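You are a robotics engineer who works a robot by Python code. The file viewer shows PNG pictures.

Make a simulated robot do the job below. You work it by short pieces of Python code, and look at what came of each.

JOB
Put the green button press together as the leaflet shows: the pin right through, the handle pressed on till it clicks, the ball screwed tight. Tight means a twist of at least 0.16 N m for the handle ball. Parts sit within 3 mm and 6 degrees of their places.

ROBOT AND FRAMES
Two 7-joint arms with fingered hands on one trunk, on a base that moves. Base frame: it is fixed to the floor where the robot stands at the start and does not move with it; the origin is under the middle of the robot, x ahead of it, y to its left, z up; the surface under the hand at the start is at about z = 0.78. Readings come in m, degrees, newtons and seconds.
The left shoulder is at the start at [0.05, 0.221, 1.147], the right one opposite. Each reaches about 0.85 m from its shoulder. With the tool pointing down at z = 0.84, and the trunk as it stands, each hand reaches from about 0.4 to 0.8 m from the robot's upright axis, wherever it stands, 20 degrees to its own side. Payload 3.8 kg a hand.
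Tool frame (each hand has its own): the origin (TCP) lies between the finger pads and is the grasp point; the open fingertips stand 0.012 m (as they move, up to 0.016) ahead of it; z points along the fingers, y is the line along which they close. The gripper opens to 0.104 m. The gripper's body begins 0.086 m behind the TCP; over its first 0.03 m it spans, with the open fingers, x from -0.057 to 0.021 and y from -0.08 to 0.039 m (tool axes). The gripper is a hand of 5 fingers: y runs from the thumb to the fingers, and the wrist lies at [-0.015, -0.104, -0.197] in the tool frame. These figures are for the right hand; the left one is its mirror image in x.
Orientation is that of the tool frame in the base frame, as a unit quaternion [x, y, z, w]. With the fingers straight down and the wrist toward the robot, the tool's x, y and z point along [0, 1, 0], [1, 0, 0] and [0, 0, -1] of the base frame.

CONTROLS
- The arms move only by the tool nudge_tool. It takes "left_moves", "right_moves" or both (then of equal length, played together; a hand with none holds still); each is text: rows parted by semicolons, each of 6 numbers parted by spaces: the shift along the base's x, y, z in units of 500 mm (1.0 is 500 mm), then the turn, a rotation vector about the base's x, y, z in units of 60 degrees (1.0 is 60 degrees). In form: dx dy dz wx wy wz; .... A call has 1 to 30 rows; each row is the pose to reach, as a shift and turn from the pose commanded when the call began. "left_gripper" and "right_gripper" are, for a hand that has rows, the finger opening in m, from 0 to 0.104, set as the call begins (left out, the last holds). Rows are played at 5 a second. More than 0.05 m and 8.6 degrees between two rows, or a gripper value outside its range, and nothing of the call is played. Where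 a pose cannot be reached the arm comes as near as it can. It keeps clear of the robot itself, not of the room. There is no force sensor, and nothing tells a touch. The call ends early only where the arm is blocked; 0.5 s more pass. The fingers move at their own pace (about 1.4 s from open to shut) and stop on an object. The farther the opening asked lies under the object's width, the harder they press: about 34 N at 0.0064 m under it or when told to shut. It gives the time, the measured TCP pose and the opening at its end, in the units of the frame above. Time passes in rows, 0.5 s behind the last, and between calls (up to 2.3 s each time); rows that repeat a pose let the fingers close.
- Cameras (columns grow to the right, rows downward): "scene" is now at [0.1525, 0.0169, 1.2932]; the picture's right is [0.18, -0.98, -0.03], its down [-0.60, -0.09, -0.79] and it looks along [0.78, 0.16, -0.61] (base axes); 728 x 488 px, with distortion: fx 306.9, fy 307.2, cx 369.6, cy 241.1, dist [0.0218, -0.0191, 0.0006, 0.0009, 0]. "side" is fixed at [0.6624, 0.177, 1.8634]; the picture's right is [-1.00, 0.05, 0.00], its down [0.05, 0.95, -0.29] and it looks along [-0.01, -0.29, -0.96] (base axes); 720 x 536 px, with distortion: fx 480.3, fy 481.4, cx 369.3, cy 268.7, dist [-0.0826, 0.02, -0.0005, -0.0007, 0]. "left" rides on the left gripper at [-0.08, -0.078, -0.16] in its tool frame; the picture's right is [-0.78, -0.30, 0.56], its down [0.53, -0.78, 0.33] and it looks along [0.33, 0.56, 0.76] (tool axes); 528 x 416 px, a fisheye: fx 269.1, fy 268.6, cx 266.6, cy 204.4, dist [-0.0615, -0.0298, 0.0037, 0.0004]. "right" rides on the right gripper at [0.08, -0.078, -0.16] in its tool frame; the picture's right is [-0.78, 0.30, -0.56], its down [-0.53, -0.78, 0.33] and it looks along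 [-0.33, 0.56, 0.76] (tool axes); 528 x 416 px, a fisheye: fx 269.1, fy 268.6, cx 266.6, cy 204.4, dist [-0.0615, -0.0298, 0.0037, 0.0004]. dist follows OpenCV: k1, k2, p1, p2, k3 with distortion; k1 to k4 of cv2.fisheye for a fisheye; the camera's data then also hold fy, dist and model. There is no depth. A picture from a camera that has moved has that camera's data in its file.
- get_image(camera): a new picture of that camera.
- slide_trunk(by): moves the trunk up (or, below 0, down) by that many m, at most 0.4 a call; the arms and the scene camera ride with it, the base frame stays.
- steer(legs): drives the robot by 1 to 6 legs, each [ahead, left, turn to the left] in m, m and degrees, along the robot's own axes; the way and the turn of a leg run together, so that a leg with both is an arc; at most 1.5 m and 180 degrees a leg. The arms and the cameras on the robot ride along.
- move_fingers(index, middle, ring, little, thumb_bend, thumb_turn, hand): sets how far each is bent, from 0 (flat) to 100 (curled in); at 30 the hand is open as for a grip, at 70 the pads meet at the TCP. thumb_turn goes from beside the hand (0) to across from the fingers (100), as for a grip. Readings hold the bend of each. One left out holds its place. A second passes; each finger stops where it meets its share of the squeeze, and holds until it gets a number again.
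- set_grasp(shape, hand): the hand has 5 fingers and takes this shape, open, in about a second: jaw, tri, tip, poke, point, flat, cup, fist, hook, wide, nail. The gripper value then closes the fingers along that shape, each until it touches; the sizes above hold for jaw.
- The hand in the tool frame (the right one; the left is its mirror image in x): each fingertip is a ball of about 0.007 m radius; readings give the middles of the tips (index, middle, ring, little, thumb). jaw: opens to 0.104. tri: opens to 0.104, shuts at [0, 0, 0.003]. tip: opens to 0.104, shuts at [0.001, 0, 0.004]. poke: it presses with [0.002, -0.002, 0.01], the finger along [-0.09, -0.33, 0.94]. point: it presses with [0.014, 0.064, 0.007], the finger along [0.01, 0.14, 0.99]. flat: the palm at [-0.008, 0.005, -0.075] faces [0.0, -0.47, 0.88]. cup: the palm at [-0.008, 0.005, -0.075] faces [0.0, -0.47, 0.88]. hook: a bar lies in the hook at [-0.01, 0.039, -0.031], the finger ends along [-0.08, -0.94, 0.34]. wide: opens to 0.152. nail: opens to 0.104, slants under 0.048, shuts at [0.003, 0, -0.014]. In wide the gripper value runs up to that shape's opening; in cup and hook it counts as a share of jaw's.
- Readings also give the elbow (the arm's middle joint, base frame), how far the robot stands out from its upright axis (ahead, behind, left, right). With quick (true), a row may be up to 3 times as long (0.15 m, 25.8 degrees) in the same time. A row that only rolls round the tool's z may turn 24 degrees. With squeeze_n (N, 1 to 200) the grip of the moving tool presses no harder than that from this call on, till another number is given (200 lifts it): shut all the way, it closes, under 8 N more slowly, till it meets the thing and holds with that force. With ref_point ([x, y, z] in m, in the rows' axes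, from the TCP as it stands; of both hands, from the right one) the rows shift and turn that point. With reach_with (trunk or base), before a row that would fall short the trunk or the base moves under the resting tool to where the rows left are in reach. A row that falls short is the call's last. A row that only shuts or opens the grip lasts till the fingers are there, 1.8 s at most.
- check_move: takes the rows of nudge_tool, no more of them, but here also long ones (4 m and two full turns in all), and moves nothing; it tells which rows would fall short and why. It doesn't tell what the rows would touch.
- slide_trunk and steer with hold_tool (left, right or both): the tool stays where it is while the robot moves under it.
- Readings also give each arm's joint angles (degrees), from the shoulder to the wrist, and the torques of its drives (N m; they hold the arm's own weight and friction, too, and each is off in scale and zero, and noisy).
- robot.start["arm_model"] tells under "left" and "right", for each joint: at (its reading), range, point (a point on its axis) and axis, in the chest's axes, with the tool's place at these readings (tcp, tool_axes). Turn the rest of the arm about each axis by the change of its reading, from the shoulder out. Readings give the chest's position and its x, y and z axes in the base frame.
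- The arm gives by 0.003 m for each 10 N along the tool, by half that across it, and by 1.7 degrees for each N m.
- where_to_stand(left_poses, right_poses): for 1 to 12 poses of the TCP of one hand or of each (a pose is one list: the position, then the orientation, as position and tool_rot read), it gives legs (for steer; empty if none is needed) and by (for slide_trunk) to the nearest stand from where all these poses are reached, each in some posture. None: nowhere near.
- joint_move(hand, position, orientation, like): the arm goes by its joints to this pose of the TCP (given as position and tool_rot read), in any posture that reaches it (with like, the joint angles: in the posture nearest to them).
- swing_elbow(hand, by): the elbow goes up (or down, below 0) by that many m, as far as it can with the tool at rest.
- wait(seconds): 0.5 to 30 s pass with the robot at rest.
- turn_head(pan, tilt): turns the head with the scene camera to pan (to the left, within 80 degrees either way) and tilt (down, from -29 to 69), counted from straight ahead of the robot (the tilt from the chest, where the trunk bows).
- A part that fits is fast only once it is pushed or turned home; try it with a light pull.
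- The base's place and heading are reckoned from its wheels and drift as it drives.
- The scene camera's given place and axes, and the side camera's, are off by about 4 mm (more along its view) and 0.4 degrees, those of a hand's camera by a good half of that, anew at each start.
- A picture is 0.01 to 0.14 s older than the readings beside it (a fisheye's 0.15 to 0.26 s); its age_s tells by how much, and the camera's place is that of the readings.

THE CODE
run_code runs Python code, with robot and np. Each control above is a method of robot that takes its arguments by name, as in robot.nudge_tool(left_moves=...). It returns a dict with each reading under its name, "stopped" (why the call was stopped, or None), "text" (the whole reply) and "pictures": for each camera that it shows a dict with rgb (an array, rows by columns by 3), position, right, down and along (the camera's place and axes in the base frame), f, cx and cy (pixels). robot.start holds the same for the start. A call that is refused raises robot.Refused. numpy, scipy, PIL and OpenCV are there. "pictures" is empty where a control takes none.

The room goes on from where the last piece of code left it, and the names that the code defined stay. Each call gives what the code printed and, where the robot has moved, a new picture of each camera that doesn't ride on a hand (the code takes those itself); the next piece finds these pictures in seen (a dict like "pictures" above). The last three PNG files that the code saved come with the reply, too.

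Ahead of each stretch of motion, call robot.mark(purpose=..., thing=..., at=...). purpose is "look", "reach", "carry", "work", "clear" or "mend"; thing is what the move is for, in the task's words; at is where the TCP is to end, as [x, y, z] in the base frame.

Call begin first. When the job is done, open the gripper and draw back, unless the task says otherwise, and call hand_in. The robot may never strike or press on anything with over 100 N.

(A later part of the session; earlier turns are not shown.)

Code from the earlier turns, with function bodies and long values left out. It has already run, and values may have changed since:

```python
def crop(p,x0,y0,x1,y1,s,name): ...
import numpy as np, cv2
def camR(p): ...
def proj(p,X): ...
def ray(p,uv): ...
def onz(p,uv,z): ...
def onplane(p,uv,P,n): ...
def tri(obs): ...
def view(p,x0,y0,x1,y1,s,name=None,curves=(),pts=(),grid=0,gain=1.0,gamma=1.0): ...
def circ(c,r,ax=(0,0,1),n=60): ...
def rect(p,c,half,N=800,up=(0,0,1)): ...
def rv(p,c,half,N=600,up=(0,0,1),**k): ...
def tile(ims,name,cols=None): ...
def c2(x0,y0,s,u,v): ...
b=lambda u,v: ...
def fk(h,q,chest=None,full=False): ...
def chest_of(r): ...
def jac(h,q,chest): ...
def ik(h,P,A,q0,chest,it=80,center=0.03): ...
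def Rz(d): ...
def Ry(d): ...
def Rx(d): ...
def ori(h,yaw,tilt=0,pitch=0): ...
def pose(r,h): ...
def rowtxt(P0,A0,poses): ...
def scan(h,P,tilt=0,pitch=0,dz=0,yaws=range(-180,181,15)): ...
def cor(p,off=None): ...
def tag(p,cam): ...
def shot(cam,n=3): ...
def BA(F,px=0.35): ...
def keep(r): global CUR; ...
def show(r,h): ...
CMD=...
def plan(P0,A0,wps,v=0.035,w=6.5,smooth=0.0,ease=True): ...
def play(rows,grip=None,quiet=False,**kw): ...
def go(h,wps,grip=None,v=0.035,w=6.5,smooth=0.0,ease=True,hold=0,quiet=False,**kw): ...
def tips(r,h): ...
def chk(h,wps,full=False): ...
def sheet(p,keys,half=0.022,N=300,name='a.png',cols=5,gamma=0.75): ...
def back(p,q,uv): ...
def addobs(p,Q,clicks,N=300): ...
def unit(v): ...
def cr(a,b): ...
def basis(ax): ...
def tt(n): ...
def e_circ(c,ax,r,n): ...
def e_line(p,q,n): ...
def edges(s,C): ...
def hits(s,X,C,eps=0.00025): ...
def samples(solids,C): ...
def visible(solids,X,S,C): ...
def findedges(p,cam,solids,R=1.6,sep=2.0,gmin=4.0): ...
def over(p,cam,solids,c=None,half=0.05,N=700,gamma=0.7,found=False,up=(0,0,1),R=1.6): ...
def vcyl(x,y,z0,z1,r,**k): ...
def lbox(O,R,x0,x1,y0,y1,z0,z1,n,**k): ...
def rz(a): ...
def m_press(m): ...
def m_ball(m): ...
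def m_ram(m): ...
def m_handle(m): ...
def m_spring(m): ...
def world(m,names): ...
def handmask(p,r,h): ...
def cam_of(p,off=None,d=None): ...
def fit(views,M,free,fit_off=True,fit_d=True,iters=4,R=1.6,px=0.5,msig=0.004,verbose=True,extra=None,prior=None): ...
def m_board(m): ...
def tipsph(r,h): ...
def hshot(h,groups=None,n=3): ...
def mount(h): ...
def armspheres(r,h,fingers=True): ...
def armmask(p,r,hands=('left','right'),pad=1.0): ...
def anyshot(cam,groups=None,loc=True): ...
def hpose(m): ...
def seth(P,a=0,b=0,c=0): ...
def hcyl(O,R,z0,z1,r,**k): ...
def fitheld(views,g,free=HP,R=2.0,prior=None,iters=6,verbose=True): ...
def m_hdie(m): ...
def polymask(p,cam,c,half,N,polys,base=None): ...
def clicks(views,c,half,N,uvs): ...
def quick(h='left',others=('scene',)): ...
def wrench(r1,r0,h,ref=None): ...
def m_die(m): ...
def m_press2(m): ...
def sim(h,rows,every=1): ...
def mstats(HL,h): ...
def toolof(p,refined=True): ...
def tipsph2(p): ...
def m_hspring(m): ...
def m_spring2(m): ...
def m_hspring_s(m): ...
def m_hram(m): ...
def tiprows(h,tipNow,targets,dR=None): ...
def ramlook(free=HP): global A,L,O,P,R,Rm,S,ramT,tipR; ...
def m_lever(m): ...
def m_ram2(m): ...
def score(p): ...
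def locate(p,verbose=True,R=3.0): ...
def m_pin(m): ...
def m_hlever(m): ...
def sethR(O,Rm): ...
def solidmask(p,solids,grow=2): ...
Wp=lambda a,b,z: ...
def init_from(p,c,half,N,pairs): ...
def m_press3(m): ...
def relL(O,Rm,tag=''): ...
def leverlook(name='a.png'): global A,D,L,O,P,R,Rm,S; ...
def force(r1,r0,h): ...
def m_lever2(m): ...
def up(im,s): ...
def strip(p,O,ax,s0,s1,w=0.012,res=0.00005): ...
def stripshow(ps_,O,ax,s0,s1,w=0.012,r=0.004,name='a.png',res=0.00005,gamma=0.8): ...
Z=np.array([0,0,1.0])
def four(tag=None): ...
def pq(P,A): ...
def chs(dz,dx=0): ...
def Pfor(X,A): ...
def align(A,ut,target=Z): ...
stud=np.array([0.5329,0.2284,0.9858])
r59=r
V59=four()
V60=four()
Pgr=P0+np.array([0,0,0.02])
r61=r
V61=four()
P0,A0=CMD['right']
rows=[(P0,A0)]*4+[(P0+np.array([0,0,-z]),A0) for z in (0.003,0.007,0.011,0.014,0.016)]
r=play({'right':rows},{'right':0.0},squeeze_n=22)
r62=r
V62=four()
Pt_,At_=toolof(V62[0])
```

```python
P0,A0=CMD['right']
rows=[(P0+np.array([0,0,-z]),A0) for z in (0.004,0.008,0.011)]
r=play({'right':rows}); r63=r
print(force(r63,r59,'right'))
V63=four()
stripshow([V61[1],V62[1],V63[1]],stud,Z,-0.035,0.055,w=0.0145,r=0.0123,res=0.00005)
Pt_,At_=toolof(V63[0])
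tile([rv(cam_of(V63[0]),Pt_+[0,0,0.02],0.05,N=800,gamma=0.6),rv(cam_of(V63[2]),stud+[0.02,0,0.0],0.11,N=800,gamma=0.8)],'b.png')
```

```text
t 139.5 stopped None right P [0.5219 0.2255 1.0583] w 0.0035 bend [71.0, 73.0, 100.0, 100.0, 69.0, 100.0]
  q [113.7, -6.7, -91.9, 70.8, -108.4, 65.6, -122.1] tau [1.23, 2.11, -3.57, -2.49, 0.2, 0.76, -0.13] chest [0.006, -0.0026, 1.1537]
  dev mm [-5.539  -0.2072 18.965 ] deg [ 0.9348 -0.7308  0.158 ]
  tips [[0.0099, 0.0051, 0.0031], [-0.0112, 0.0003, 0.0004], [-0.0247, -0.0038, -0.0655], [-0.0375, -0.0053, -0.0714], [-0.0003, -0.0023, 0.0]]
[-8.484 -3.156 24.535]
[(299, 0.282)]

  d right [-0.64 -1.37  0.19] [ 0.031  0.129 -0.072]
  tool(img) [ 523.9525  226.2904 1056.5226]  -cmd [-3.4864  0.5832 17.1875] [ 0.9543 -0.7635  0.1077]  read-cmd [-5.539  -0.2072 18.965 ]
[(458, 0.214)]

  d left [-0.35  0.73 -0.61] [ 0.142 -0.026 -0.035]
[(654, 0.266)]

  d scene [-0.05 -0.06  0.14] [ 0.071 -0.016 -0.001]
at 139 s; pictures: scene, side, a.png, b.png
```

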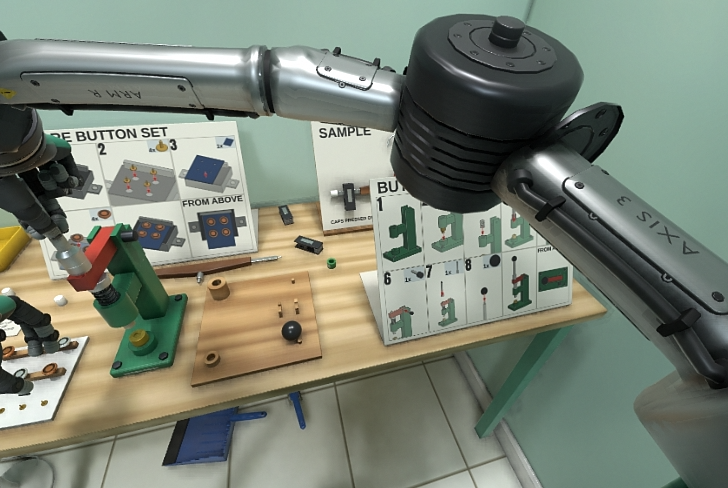

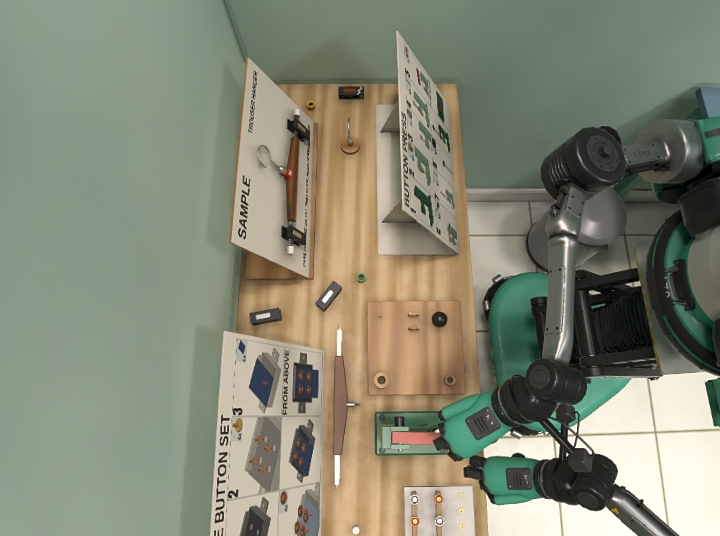

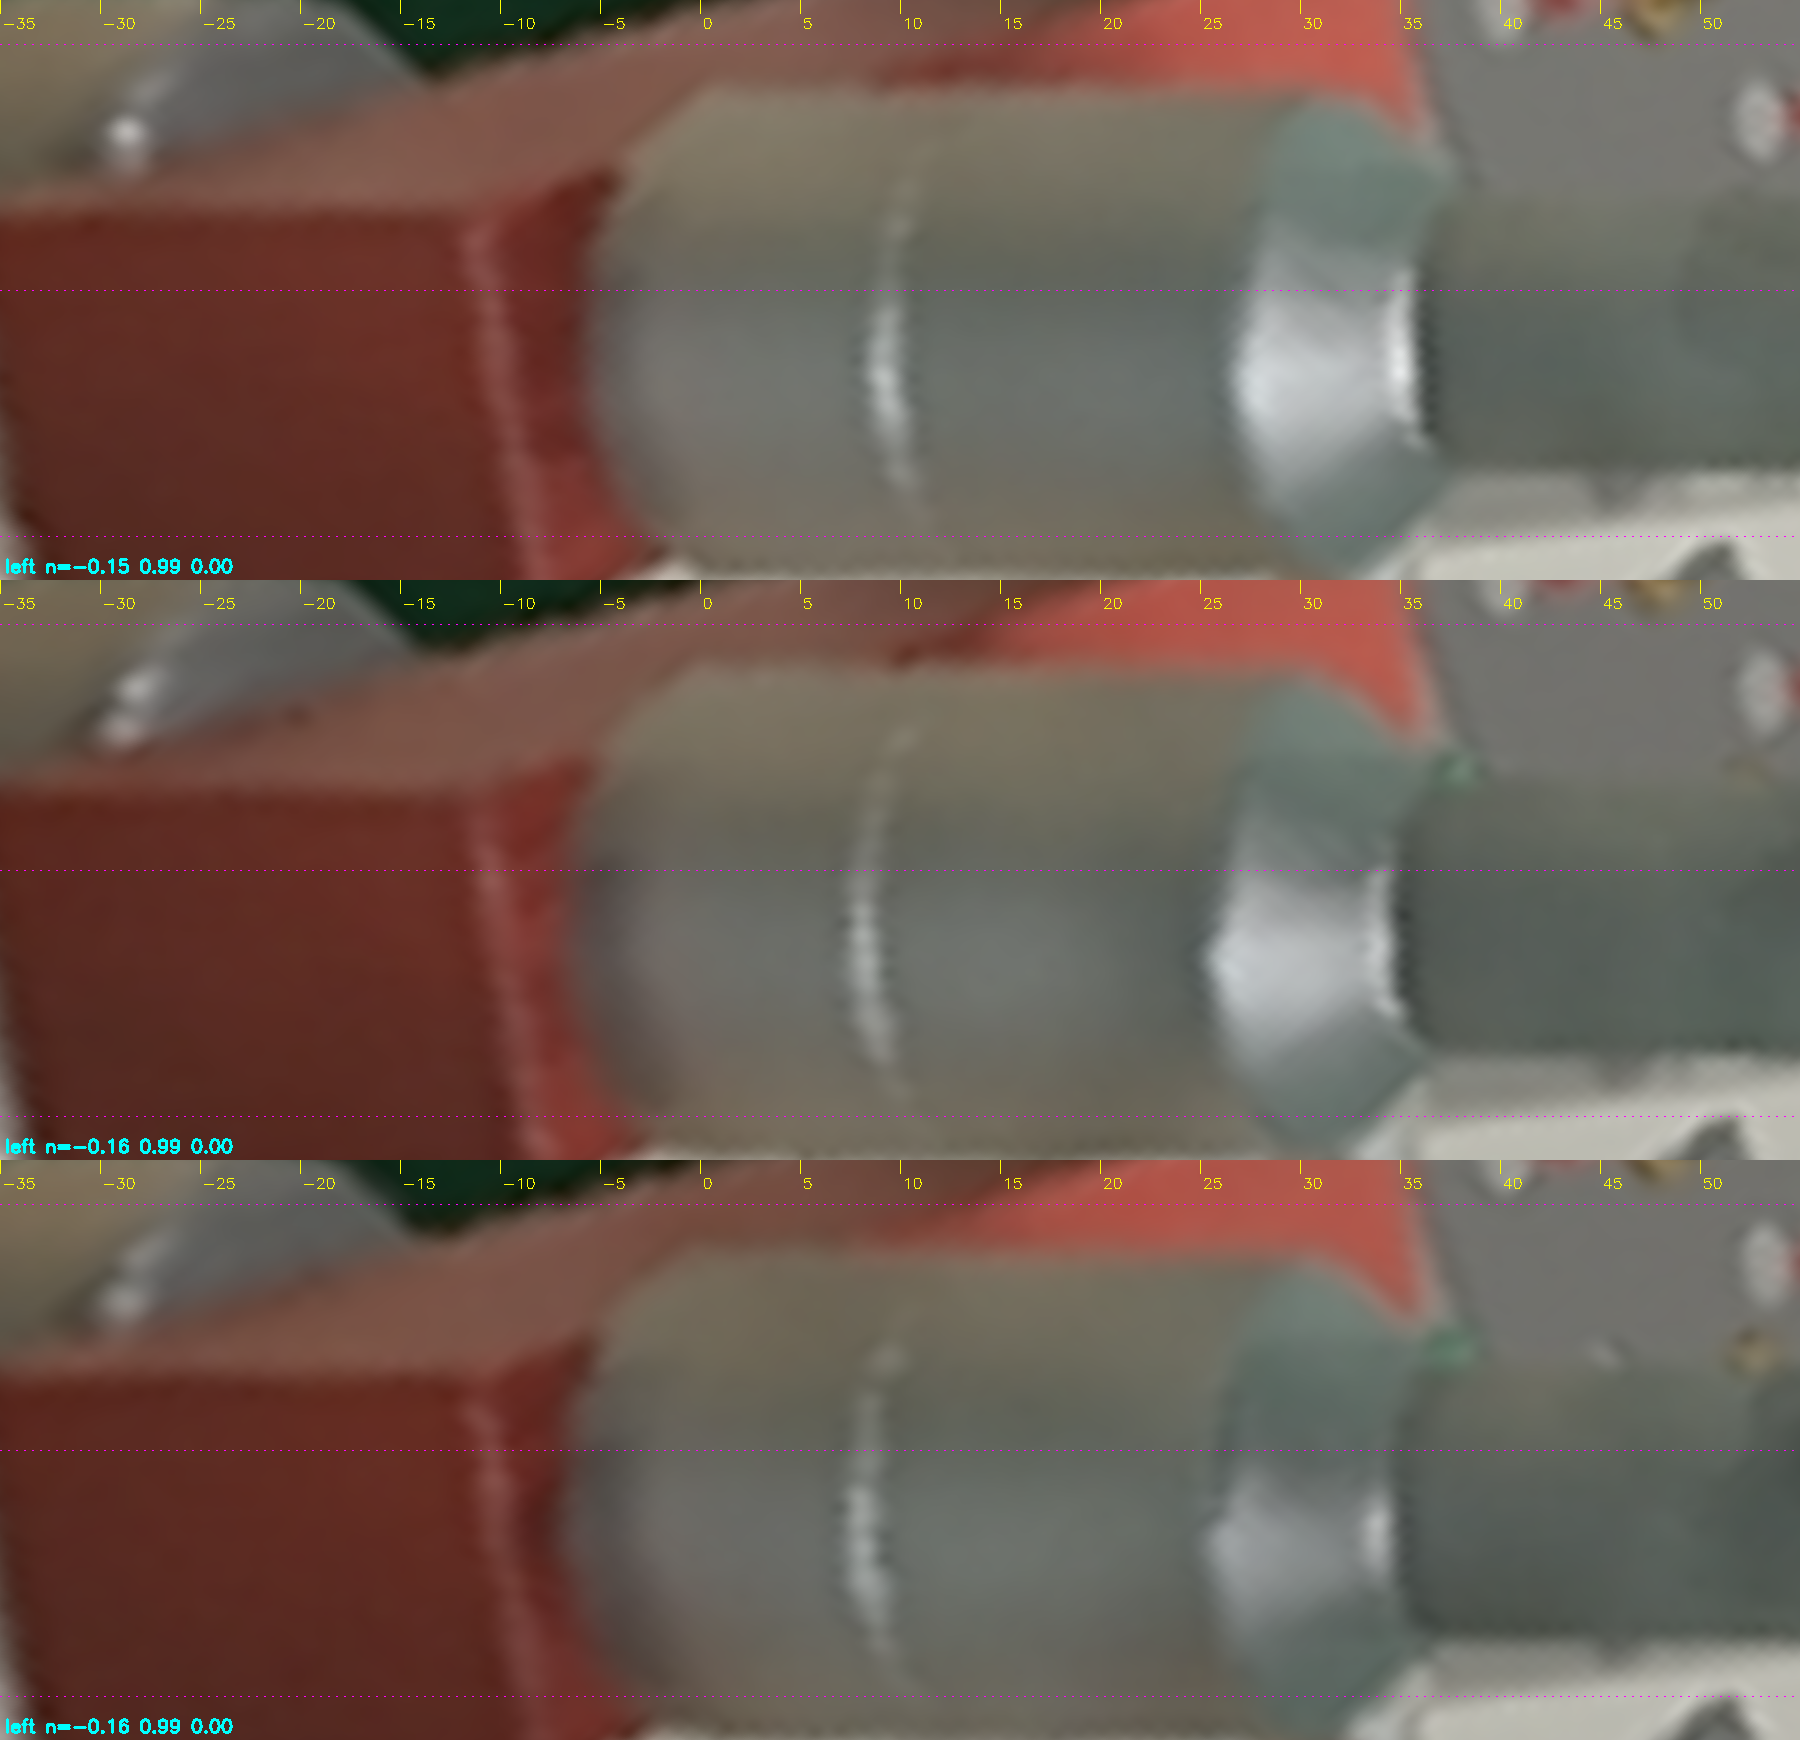

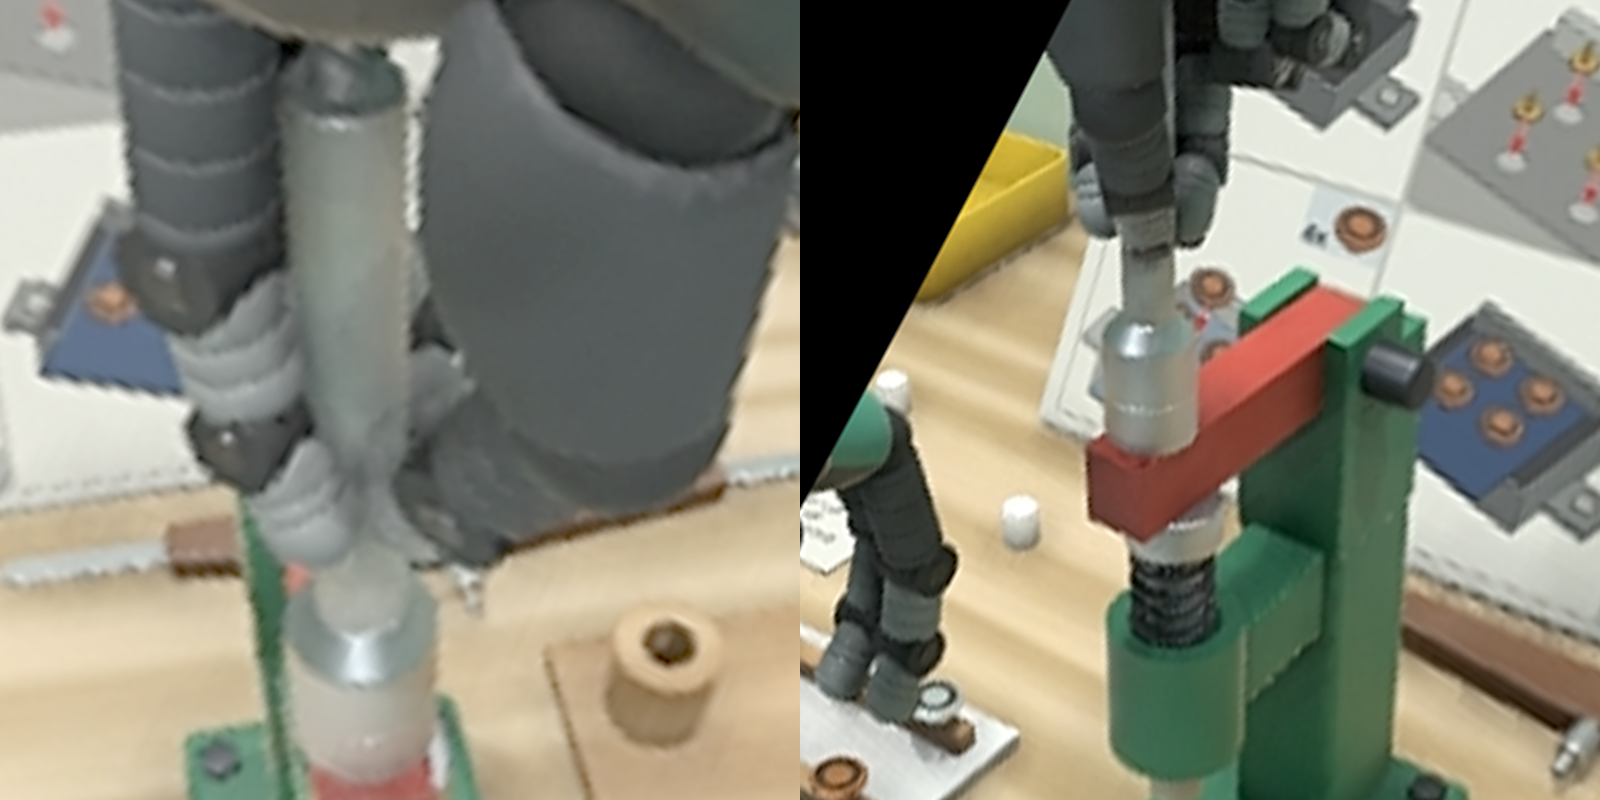

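```python
P0,A0=CMD['right']
rows=[(P0+np.array([0,0,z]),A0) for z in (0.006,0.013,0.019,0.023,0.027,0.030)]
robot.mark(purpose='work',thing='handle',at=list(map(float,rows[-1][0])))
r=play({'right':rows},squeeze_n=12); r64=r
print(force(r64,r61,'right'))
V64=four()
stripshow([V61[1],V63[1],V64[1]],stud,Z,-0.035,0.055,w=0.0145,r=0.0123,res=0.00005)
Pt_,At_=toolof(V64[0])
tile([rv(cam_of(V64[0]),Pt_+[0,0,0.02],0.05,N=800,gamma=0.6),rv(cam_of(V64[2]),stud+[0.02,0,0.0],0.11,N=800,gamma=0.8)],'b.png')
```

```text
t 141.0 stopped None right P [0.5257 0.2244 1.0661] w 0.0024 bend [69.0, 72.0, 100.0, 100.0, 72.0, 100.0]
  q [114.6, -7.7, -90.6, 68.2, -105.7, 67.7, -125.0] tau [13.71, 2.65, 13.68, -5.64, -1.55, -1.54, 0.16] chest [0.0102, 0.0, 1.1538]
  dev mm [-1.739  -1.3072 -3.235 ] deg [-0.5811  0.7414  0.0394]
  tips [[0.0121, 0.008, 0.0041], [-0.0105, 0.0025, 0.0019], [-0.0247, -0.0038, -0.0655], [-0.0375, -0.0053, -0.0714], [-0.0004, -0.0021, 0.0009]]
[-4.4426 -4.1756 -6.6347]
[(237, 0.239)]

  d right [-2.29 -0.03  1.67] [-0.147 -0.064 -0.038]
  tool(img) [ 528.067   225.2475 1062.9516]  -cmd [ 0.6281 -0.4597 -6.3835] [-0.3294  0.632  -0.0429]  read-cmd [-1.739  -1.3072 -3.235 ]
[(452, 0.249)]

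  d left [0.21 1.61 0.07] [ 0.111 -0.111  0.007]
[(568, 0.227)]

  d scene [-0.22 -0.17 -0.2 ] [ 0.062 -0.053  0.009]
at 141 s; pictures: scene, side, a.png, b.png
```

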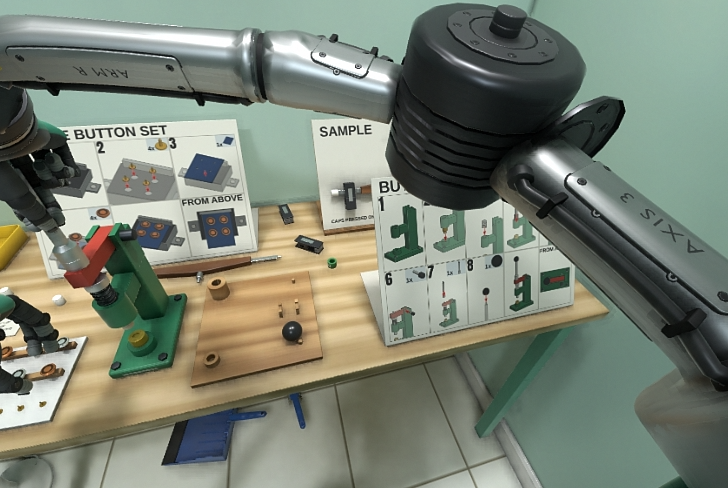

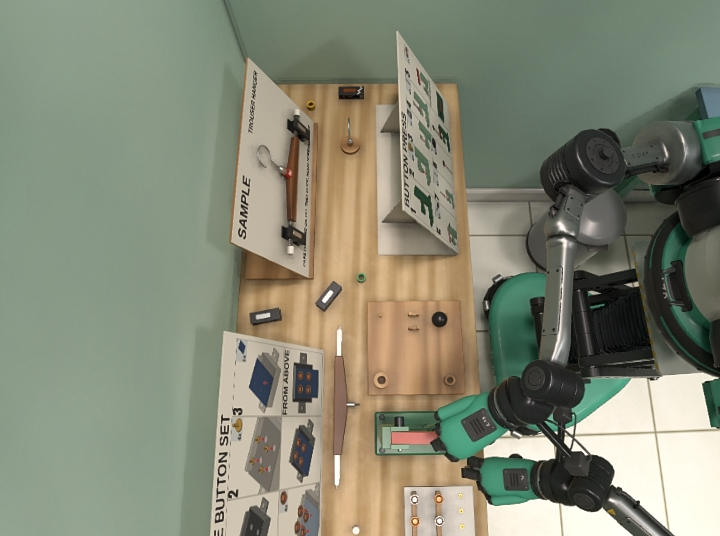

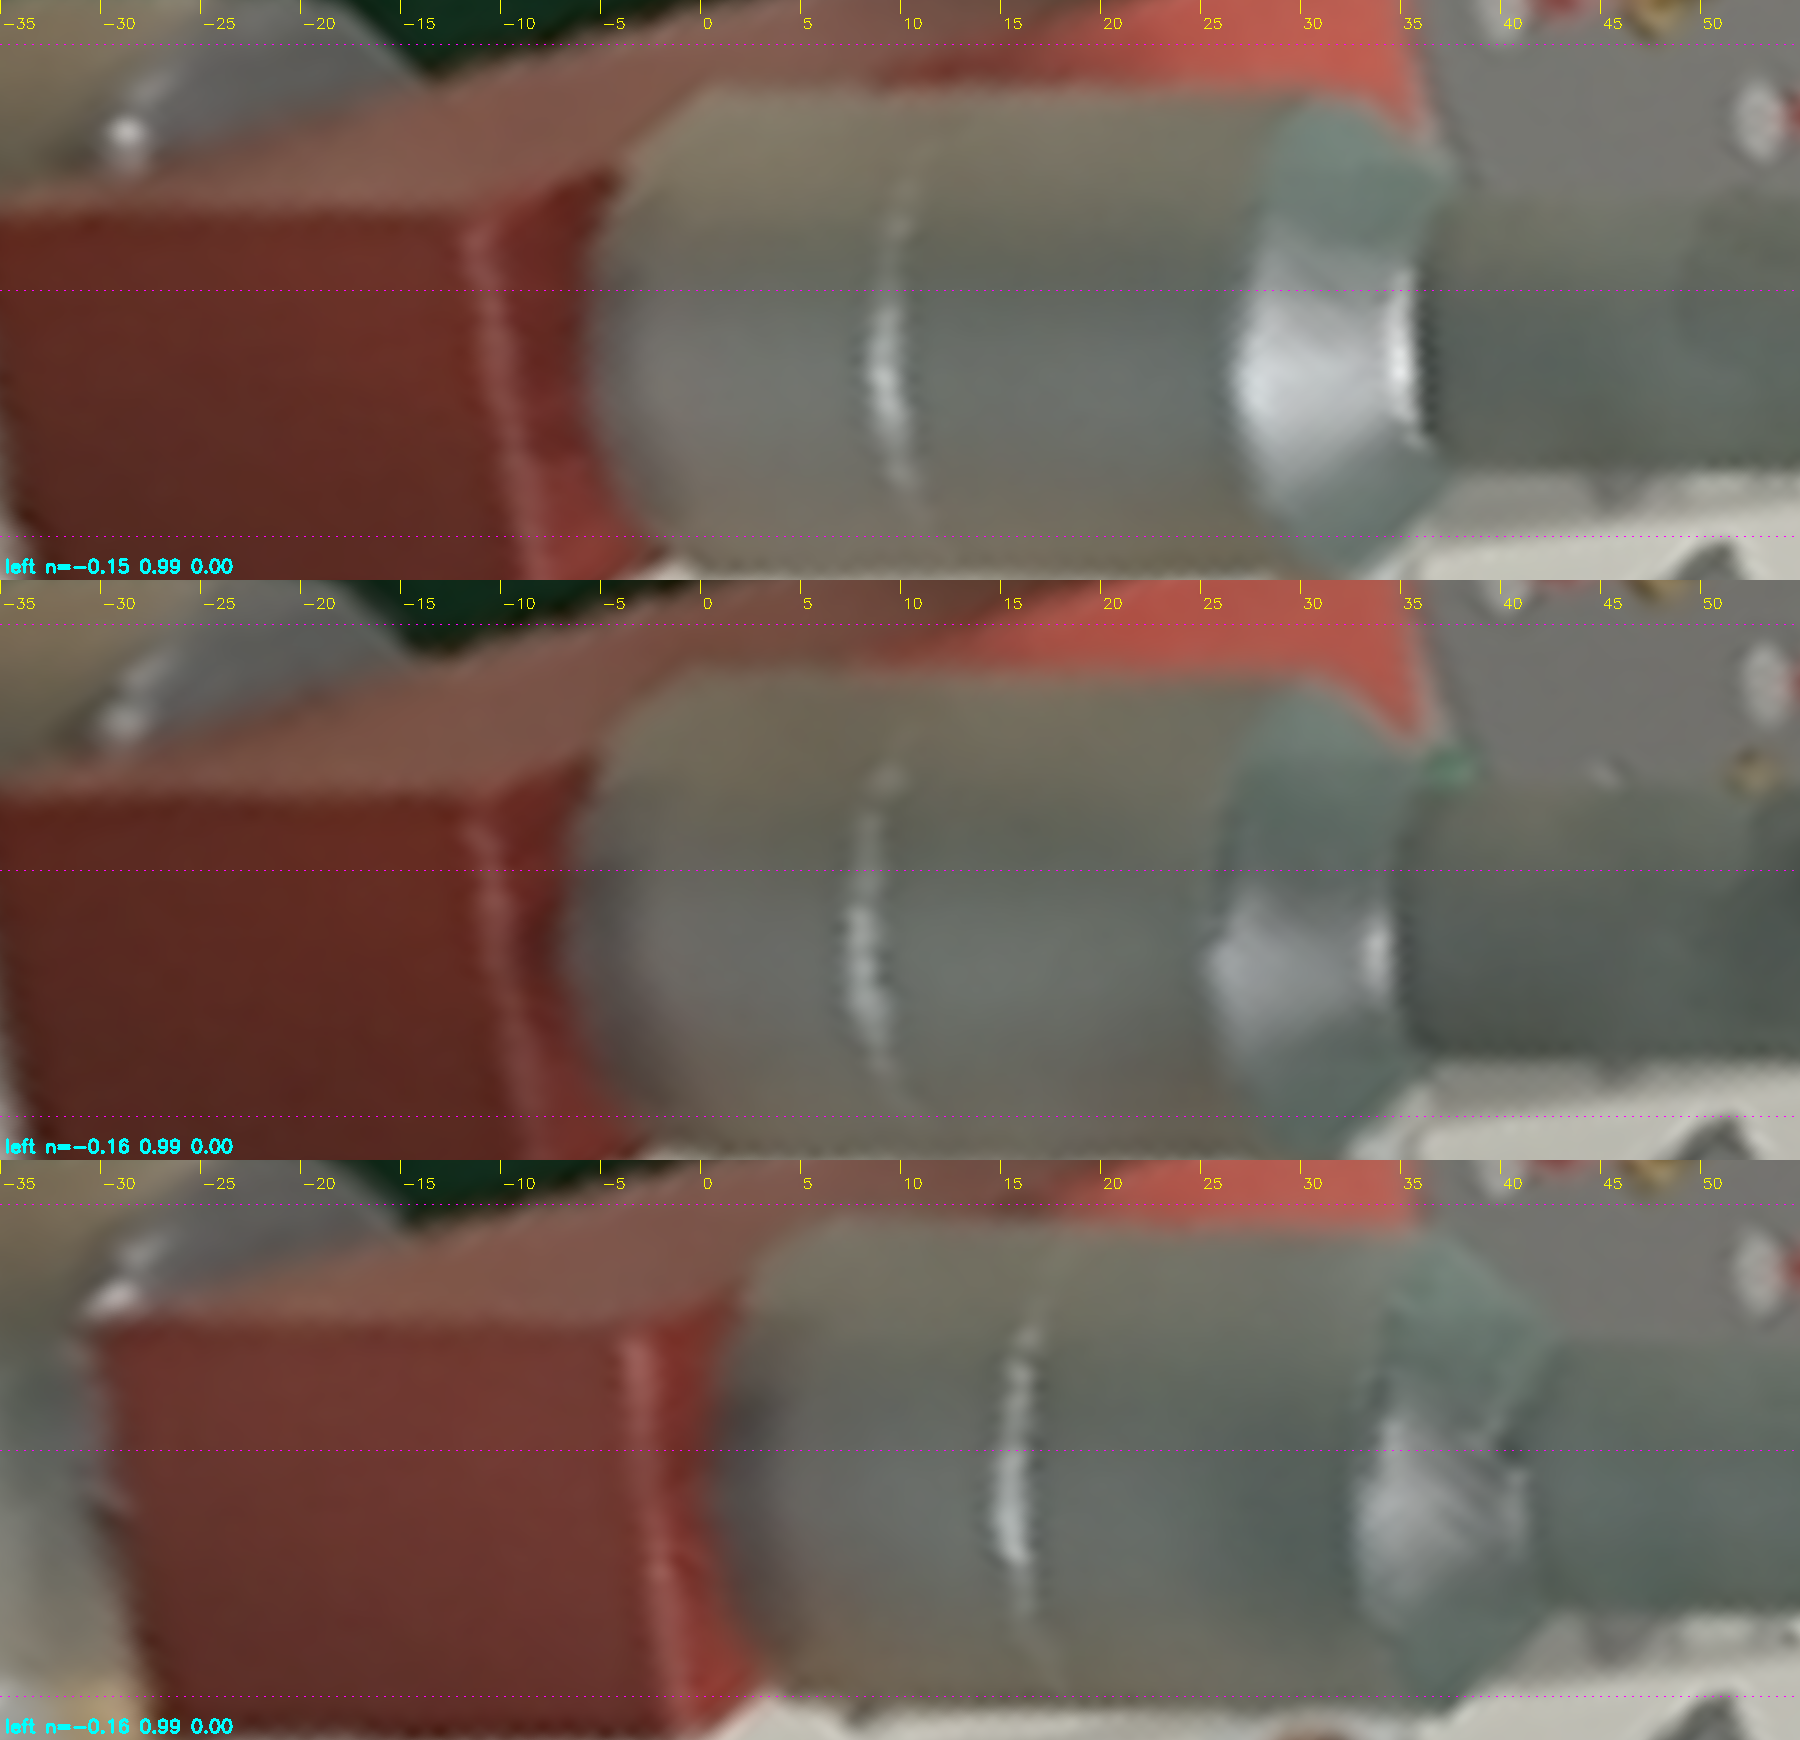

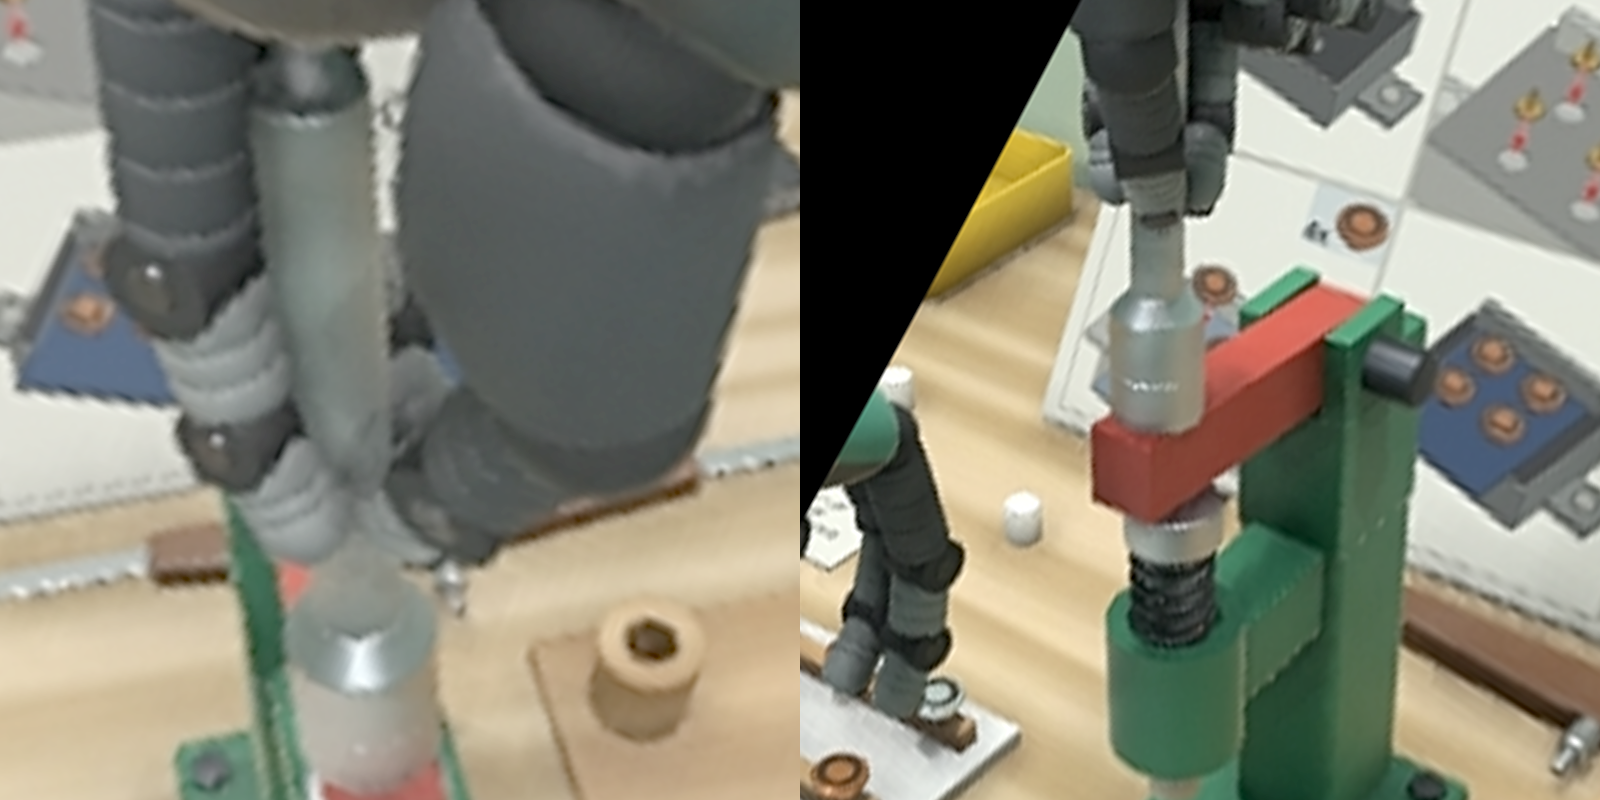

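```python
P0,A0=CMD['right']
P1=P0+np.array([-0.002,-0.002,-0.0105])
robot.mark(purpose='clear',thing='handle',at=list(map(float,P1)))
r=play({'right':[(P0+(P1-P0)*f,A0) for f in (0.35,0.75,1.0)]},quiet=True)
r=play({'right':[(P1,A0)]},{'right':0.055}); r65=r
print(force(r65,r59,'right'))
V65=four()
stripshow([V63[1],V65[1],V65[0],V65[2]],stud,Z,-0.035,0.15,w=0.02,r=0.0123,res=0.0001)
Pt_,At_=toolof(V65[0])
tile([rv(cam_of(V65[0]),Pt_+[0,0,0.02],0.06,N=800,gamma=0.6),rv(cam_of(V65[2]),stud+[0.02,0,0.0],0.11,N=800,gamma=0.8)],'b.png')
```

```text
t 143.4 stopped None right P [0.5258 0.2247 1.0591] w 0.0559 bend [48.0, 49.0, 95.0, 96.0, 49.0, 100.0]
  q [114.2, -6.8, -91.5, 70.3, -107.2, 66.7, -123.1] tau [10.57, 2.94, 9.97, -3.35, -0.41, -0.26, 0.07] chest [0.0121, 0.0014, 1.1527]
  dev mm [0.361  0.9928 0.265 ] deg [-0.0712  0.0312 -0.1157]
  tips [[0.0078, 0.0347, 0.0037], [-0.008, 0.0346, 0.0041], [-0.0249, -0.0071, -0.0556], [-0.0359, -0.0081, -0.0619], [-0.0001, -0.0357, 0.003]]
[ 1.5677  1.2651 -2.3352]
[(243, 0.329)]

  d right [-1.51 -1.86  0.34] [-0.014  0.005 -0.002]
  tool(img) [ 526.986   225.7826 1057.4084]  -cmd [ 1.5471  2.0754 -1.4266] [-0.0645  0.0563 -0.0231]  read-cmd [0.361  0.9928 0.265 ]
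[(450, 0.223)]

  d left [-1.59  0.75 -1.89] [ 0.144 -0.091 -0.043]
[(664, 0.218)]

  d scene [ 0.11 -0.47 -0.87] [ 0.071 -0.051  0.015]
at 143 s; pictures: scene, side, a.png, b.png
```

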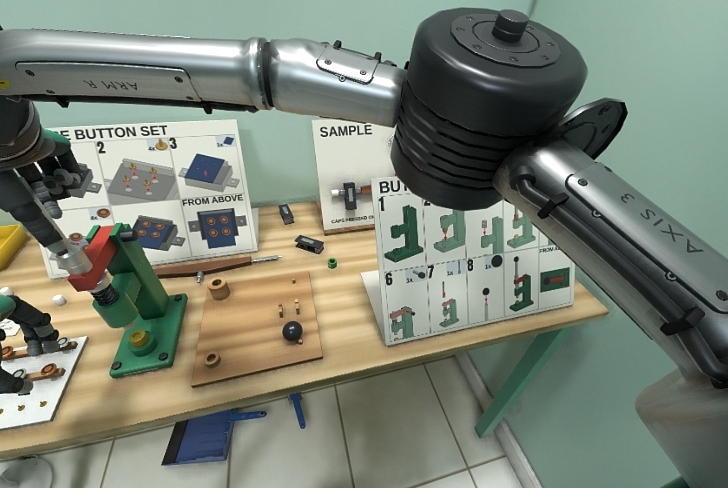

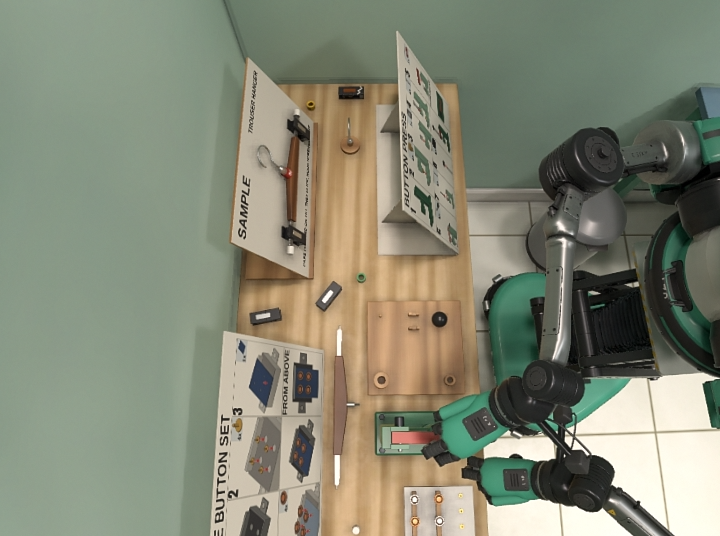

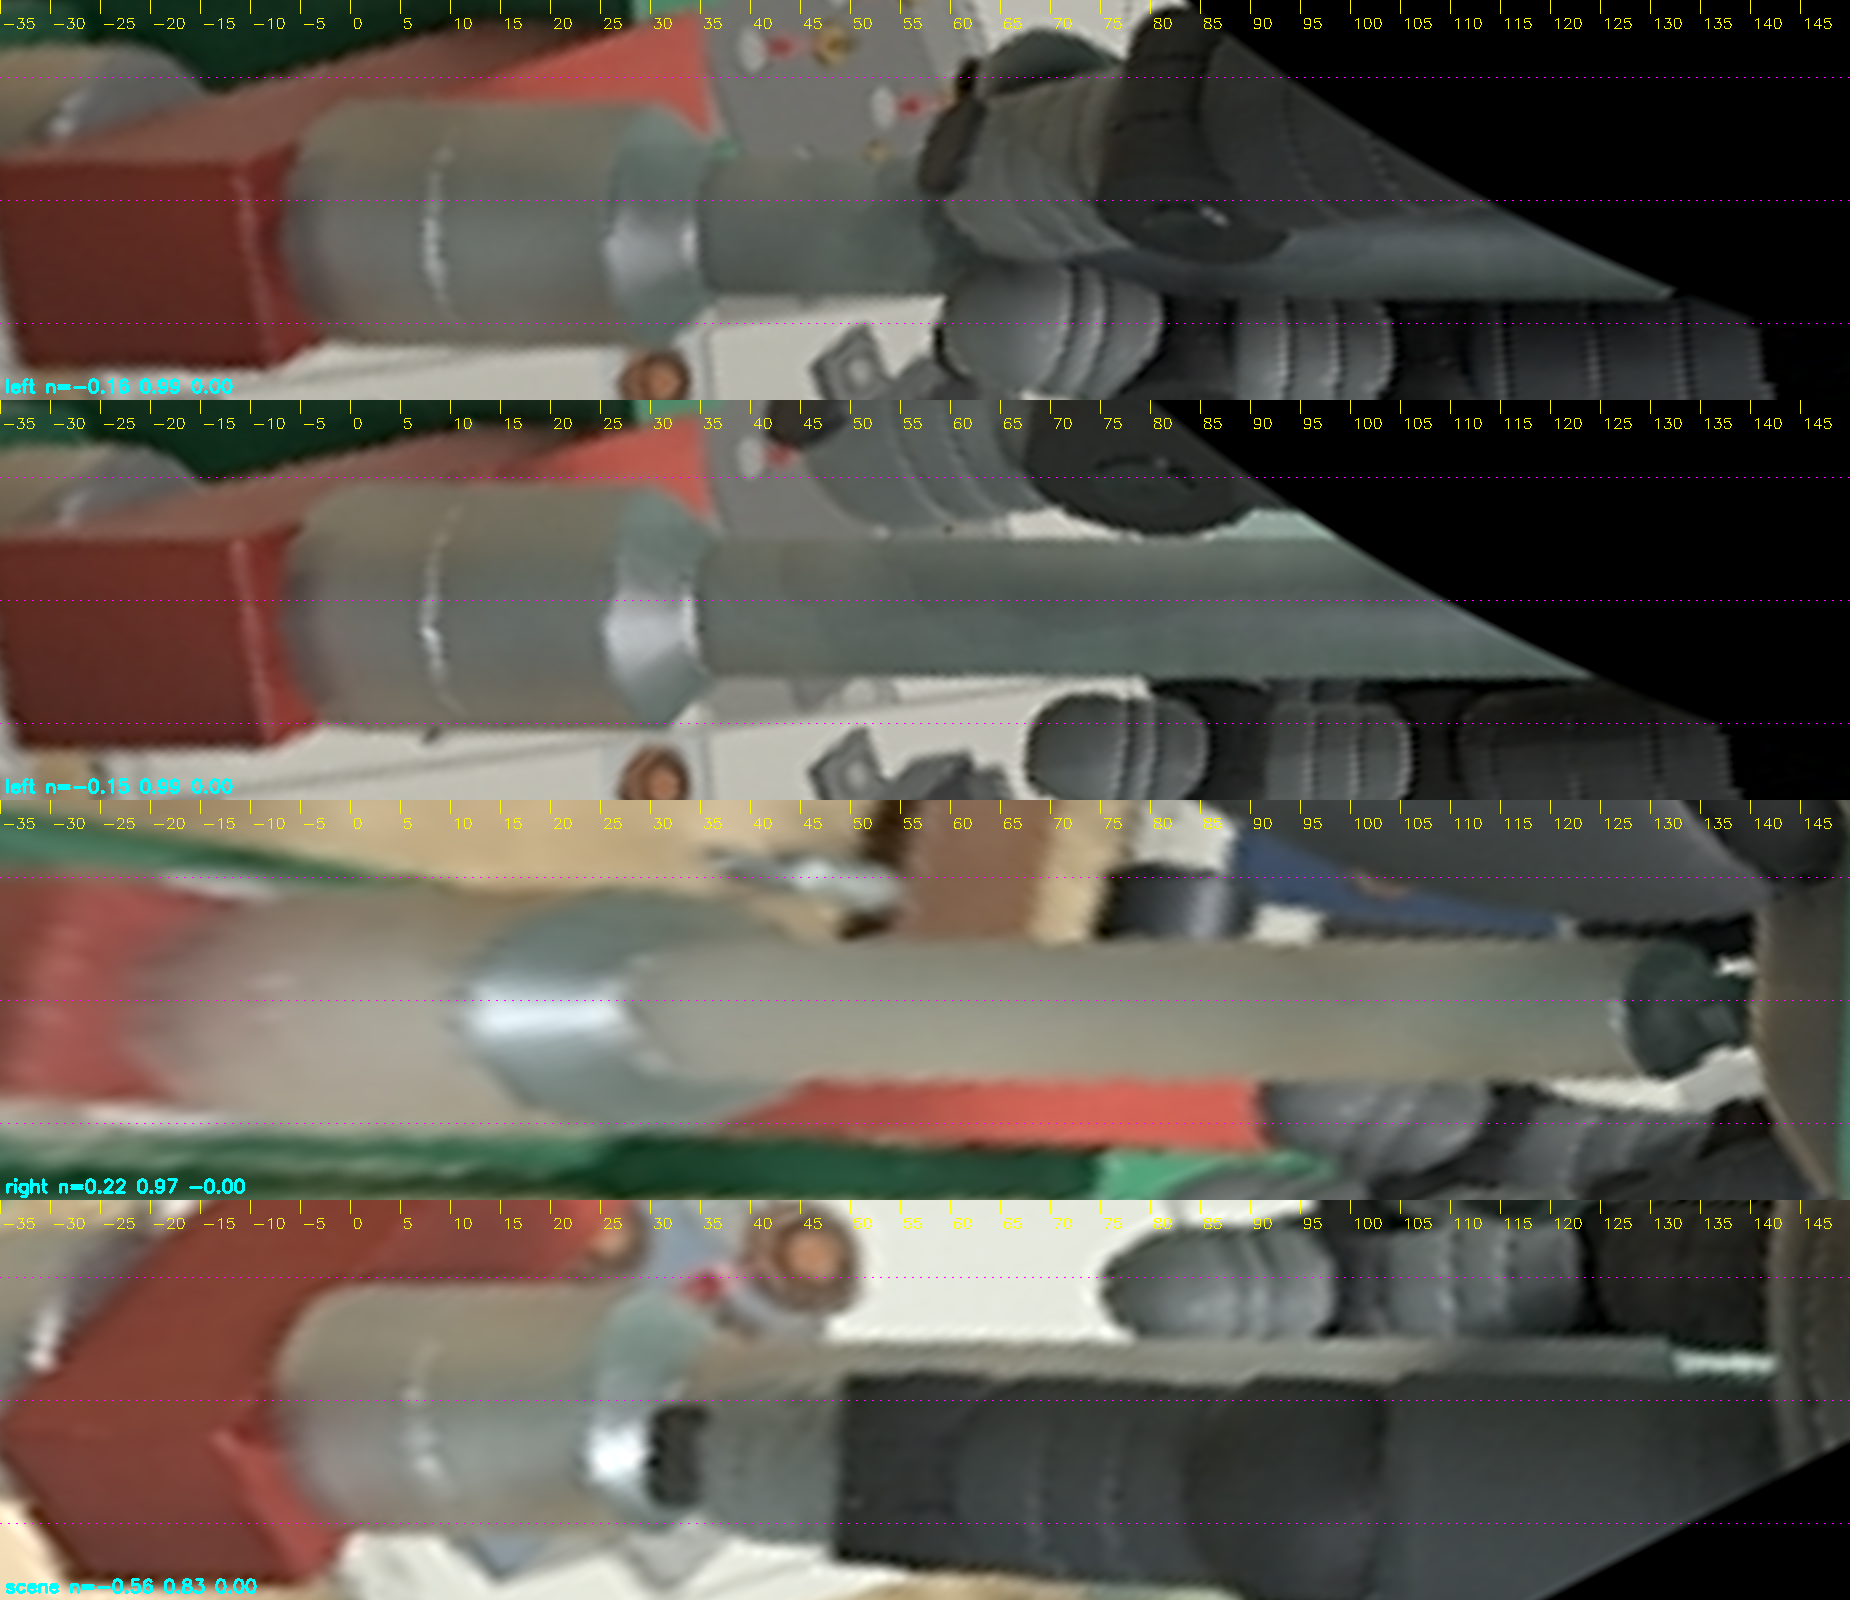

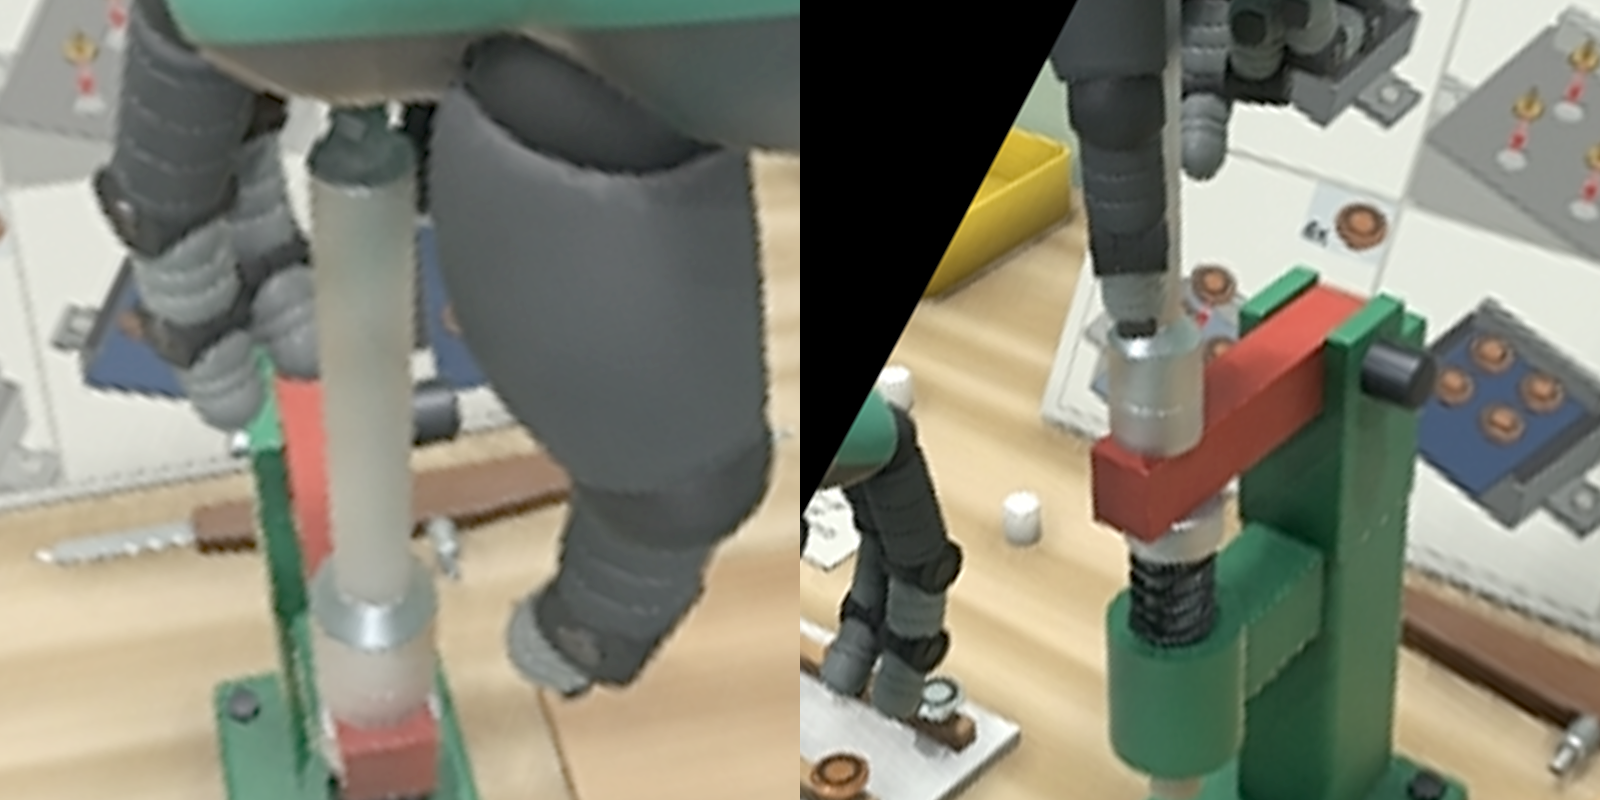

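```python
ch=chest_of(CUR); qL=np.array(CUR['left_joint angles']); qR=np.array(CUR['right_joint angles'])
print(robot.start['arm_model']['left']['range'])
Bc=np.array([0.533,0.229,1.14])
def sweep(dz,dx=0,pitch=0):
    for sg in (1,-1):
        o=ik('left',Bc,ori('left',0,0,pitch),qL,chs(dz,dx)); q=o[0]
        for yaw in range(0,181,10):
            o=ik('left',Bc,ori('left',sg*yaw,0,pitch),q,chs(dz,dx)); 
            if o[1]>0.001 or o[2]>0.3: print('   fail at',sg*yaw); break
            q=o[0]
            if yaw%30==0: print('  ',sg*yaw,np.round(q))
for dz in (0,0.1,0.2):
    print('dz',dz); sweep(dz)
```

```text
[[-66.0, 170.0], [-23.0, 147.0], [-147.0, 147.0], [2.0, 144.0], [-164.0, 164.0], [-115.0, 115.0], [-172.0, 172.0]]
dz 0
   0 [116.  59. -79. 106.  79. -87.  46.]
   30 [127.  51. -94. 104.  76. -98.  77.]
   60 [ 137.   39. -108.   95.   84. -107.  105.]
   90 [ 141.   27. -120.   80.   99. -114.  127.]
   120 [ 144.   10. -144.   62.  127. -115.  141.]
   fail at 130
   0 [116.  59. -79. 106.  79. -87.  46.]
   -30 [107.  61. -70.  99.  93. -81.  10.]
   -60 [103.  56. -65.  87. 108. -86. -25.]
   -90 [106.  47. -69.  70. 120. -99. -56.]
   -120 [ 114.   35.  -82.   51.  129. -115.  -88.]
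   fail at -140
dz 0.1
   0 [ 99.  64. -75. 114.  68. -80.  50.]
   30 [113.  56. -92. 112.  65. -93.  84.]
   60 [ 125.   43. -108.  103.   75. -103.  113.]
   90 [ 130.   31. -119.   89.   93. -109.  136.]
   120 [ 129.   22. -126.   72.  110. -114.  156.]
   150 [ 130.   13. -142.   56.  136. -115.  172.]
   fail at 160
   0 [ 99.  64. -75. 114.  68. -80.  50.]
   -30 [ 91.  66. -67. 108.  85. -71.  11.]
   -60 [ 86.  61. -60.  95. 102. -77. -27.]
   -90 [ 91.  52. -65.  79. 115. -91. -60.]
   -120 [ 101.   42.  -78.   62.  124. -106.  -90.]
   -150 [ 116.   29. -111.   49.  139. -115. -126.]
   fail at -180
dz 0.2
   0 [ 78.  65. -70. 116.  55. -72.  53.]
   30 [ 94.  57. -87. 115.  51. -89.  88.]
   60 [ 109.   45. -104.  105.   63. -100.  118.]
   90 [ 116.   33. -115.   91.   83. -105.  143.]
   120 [ 117.   25. -122.   75.  102. -108.  162.]
   fail at 150
   0 [ 78.  65. -70. 116.  55. -72.  53.]
   -30 [ 73.  67. -62. 110.  75. -61.  11.]
   -60 [ 68.  61. -54.  97.  96. -69. -31.]
   -90 [ 76.  53. -59.  81. 108. -84. -65.]
   -120 [ 88.  43. -75.  65. 117. -99. -95.]
   -150 [  97.   33.  -90.   53.  119. -112. -124.]
   -180 [ 107.   24. -112.   50.  123. -115. -154.]
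at 143 s; pictures: none, as the robot has not moved
```

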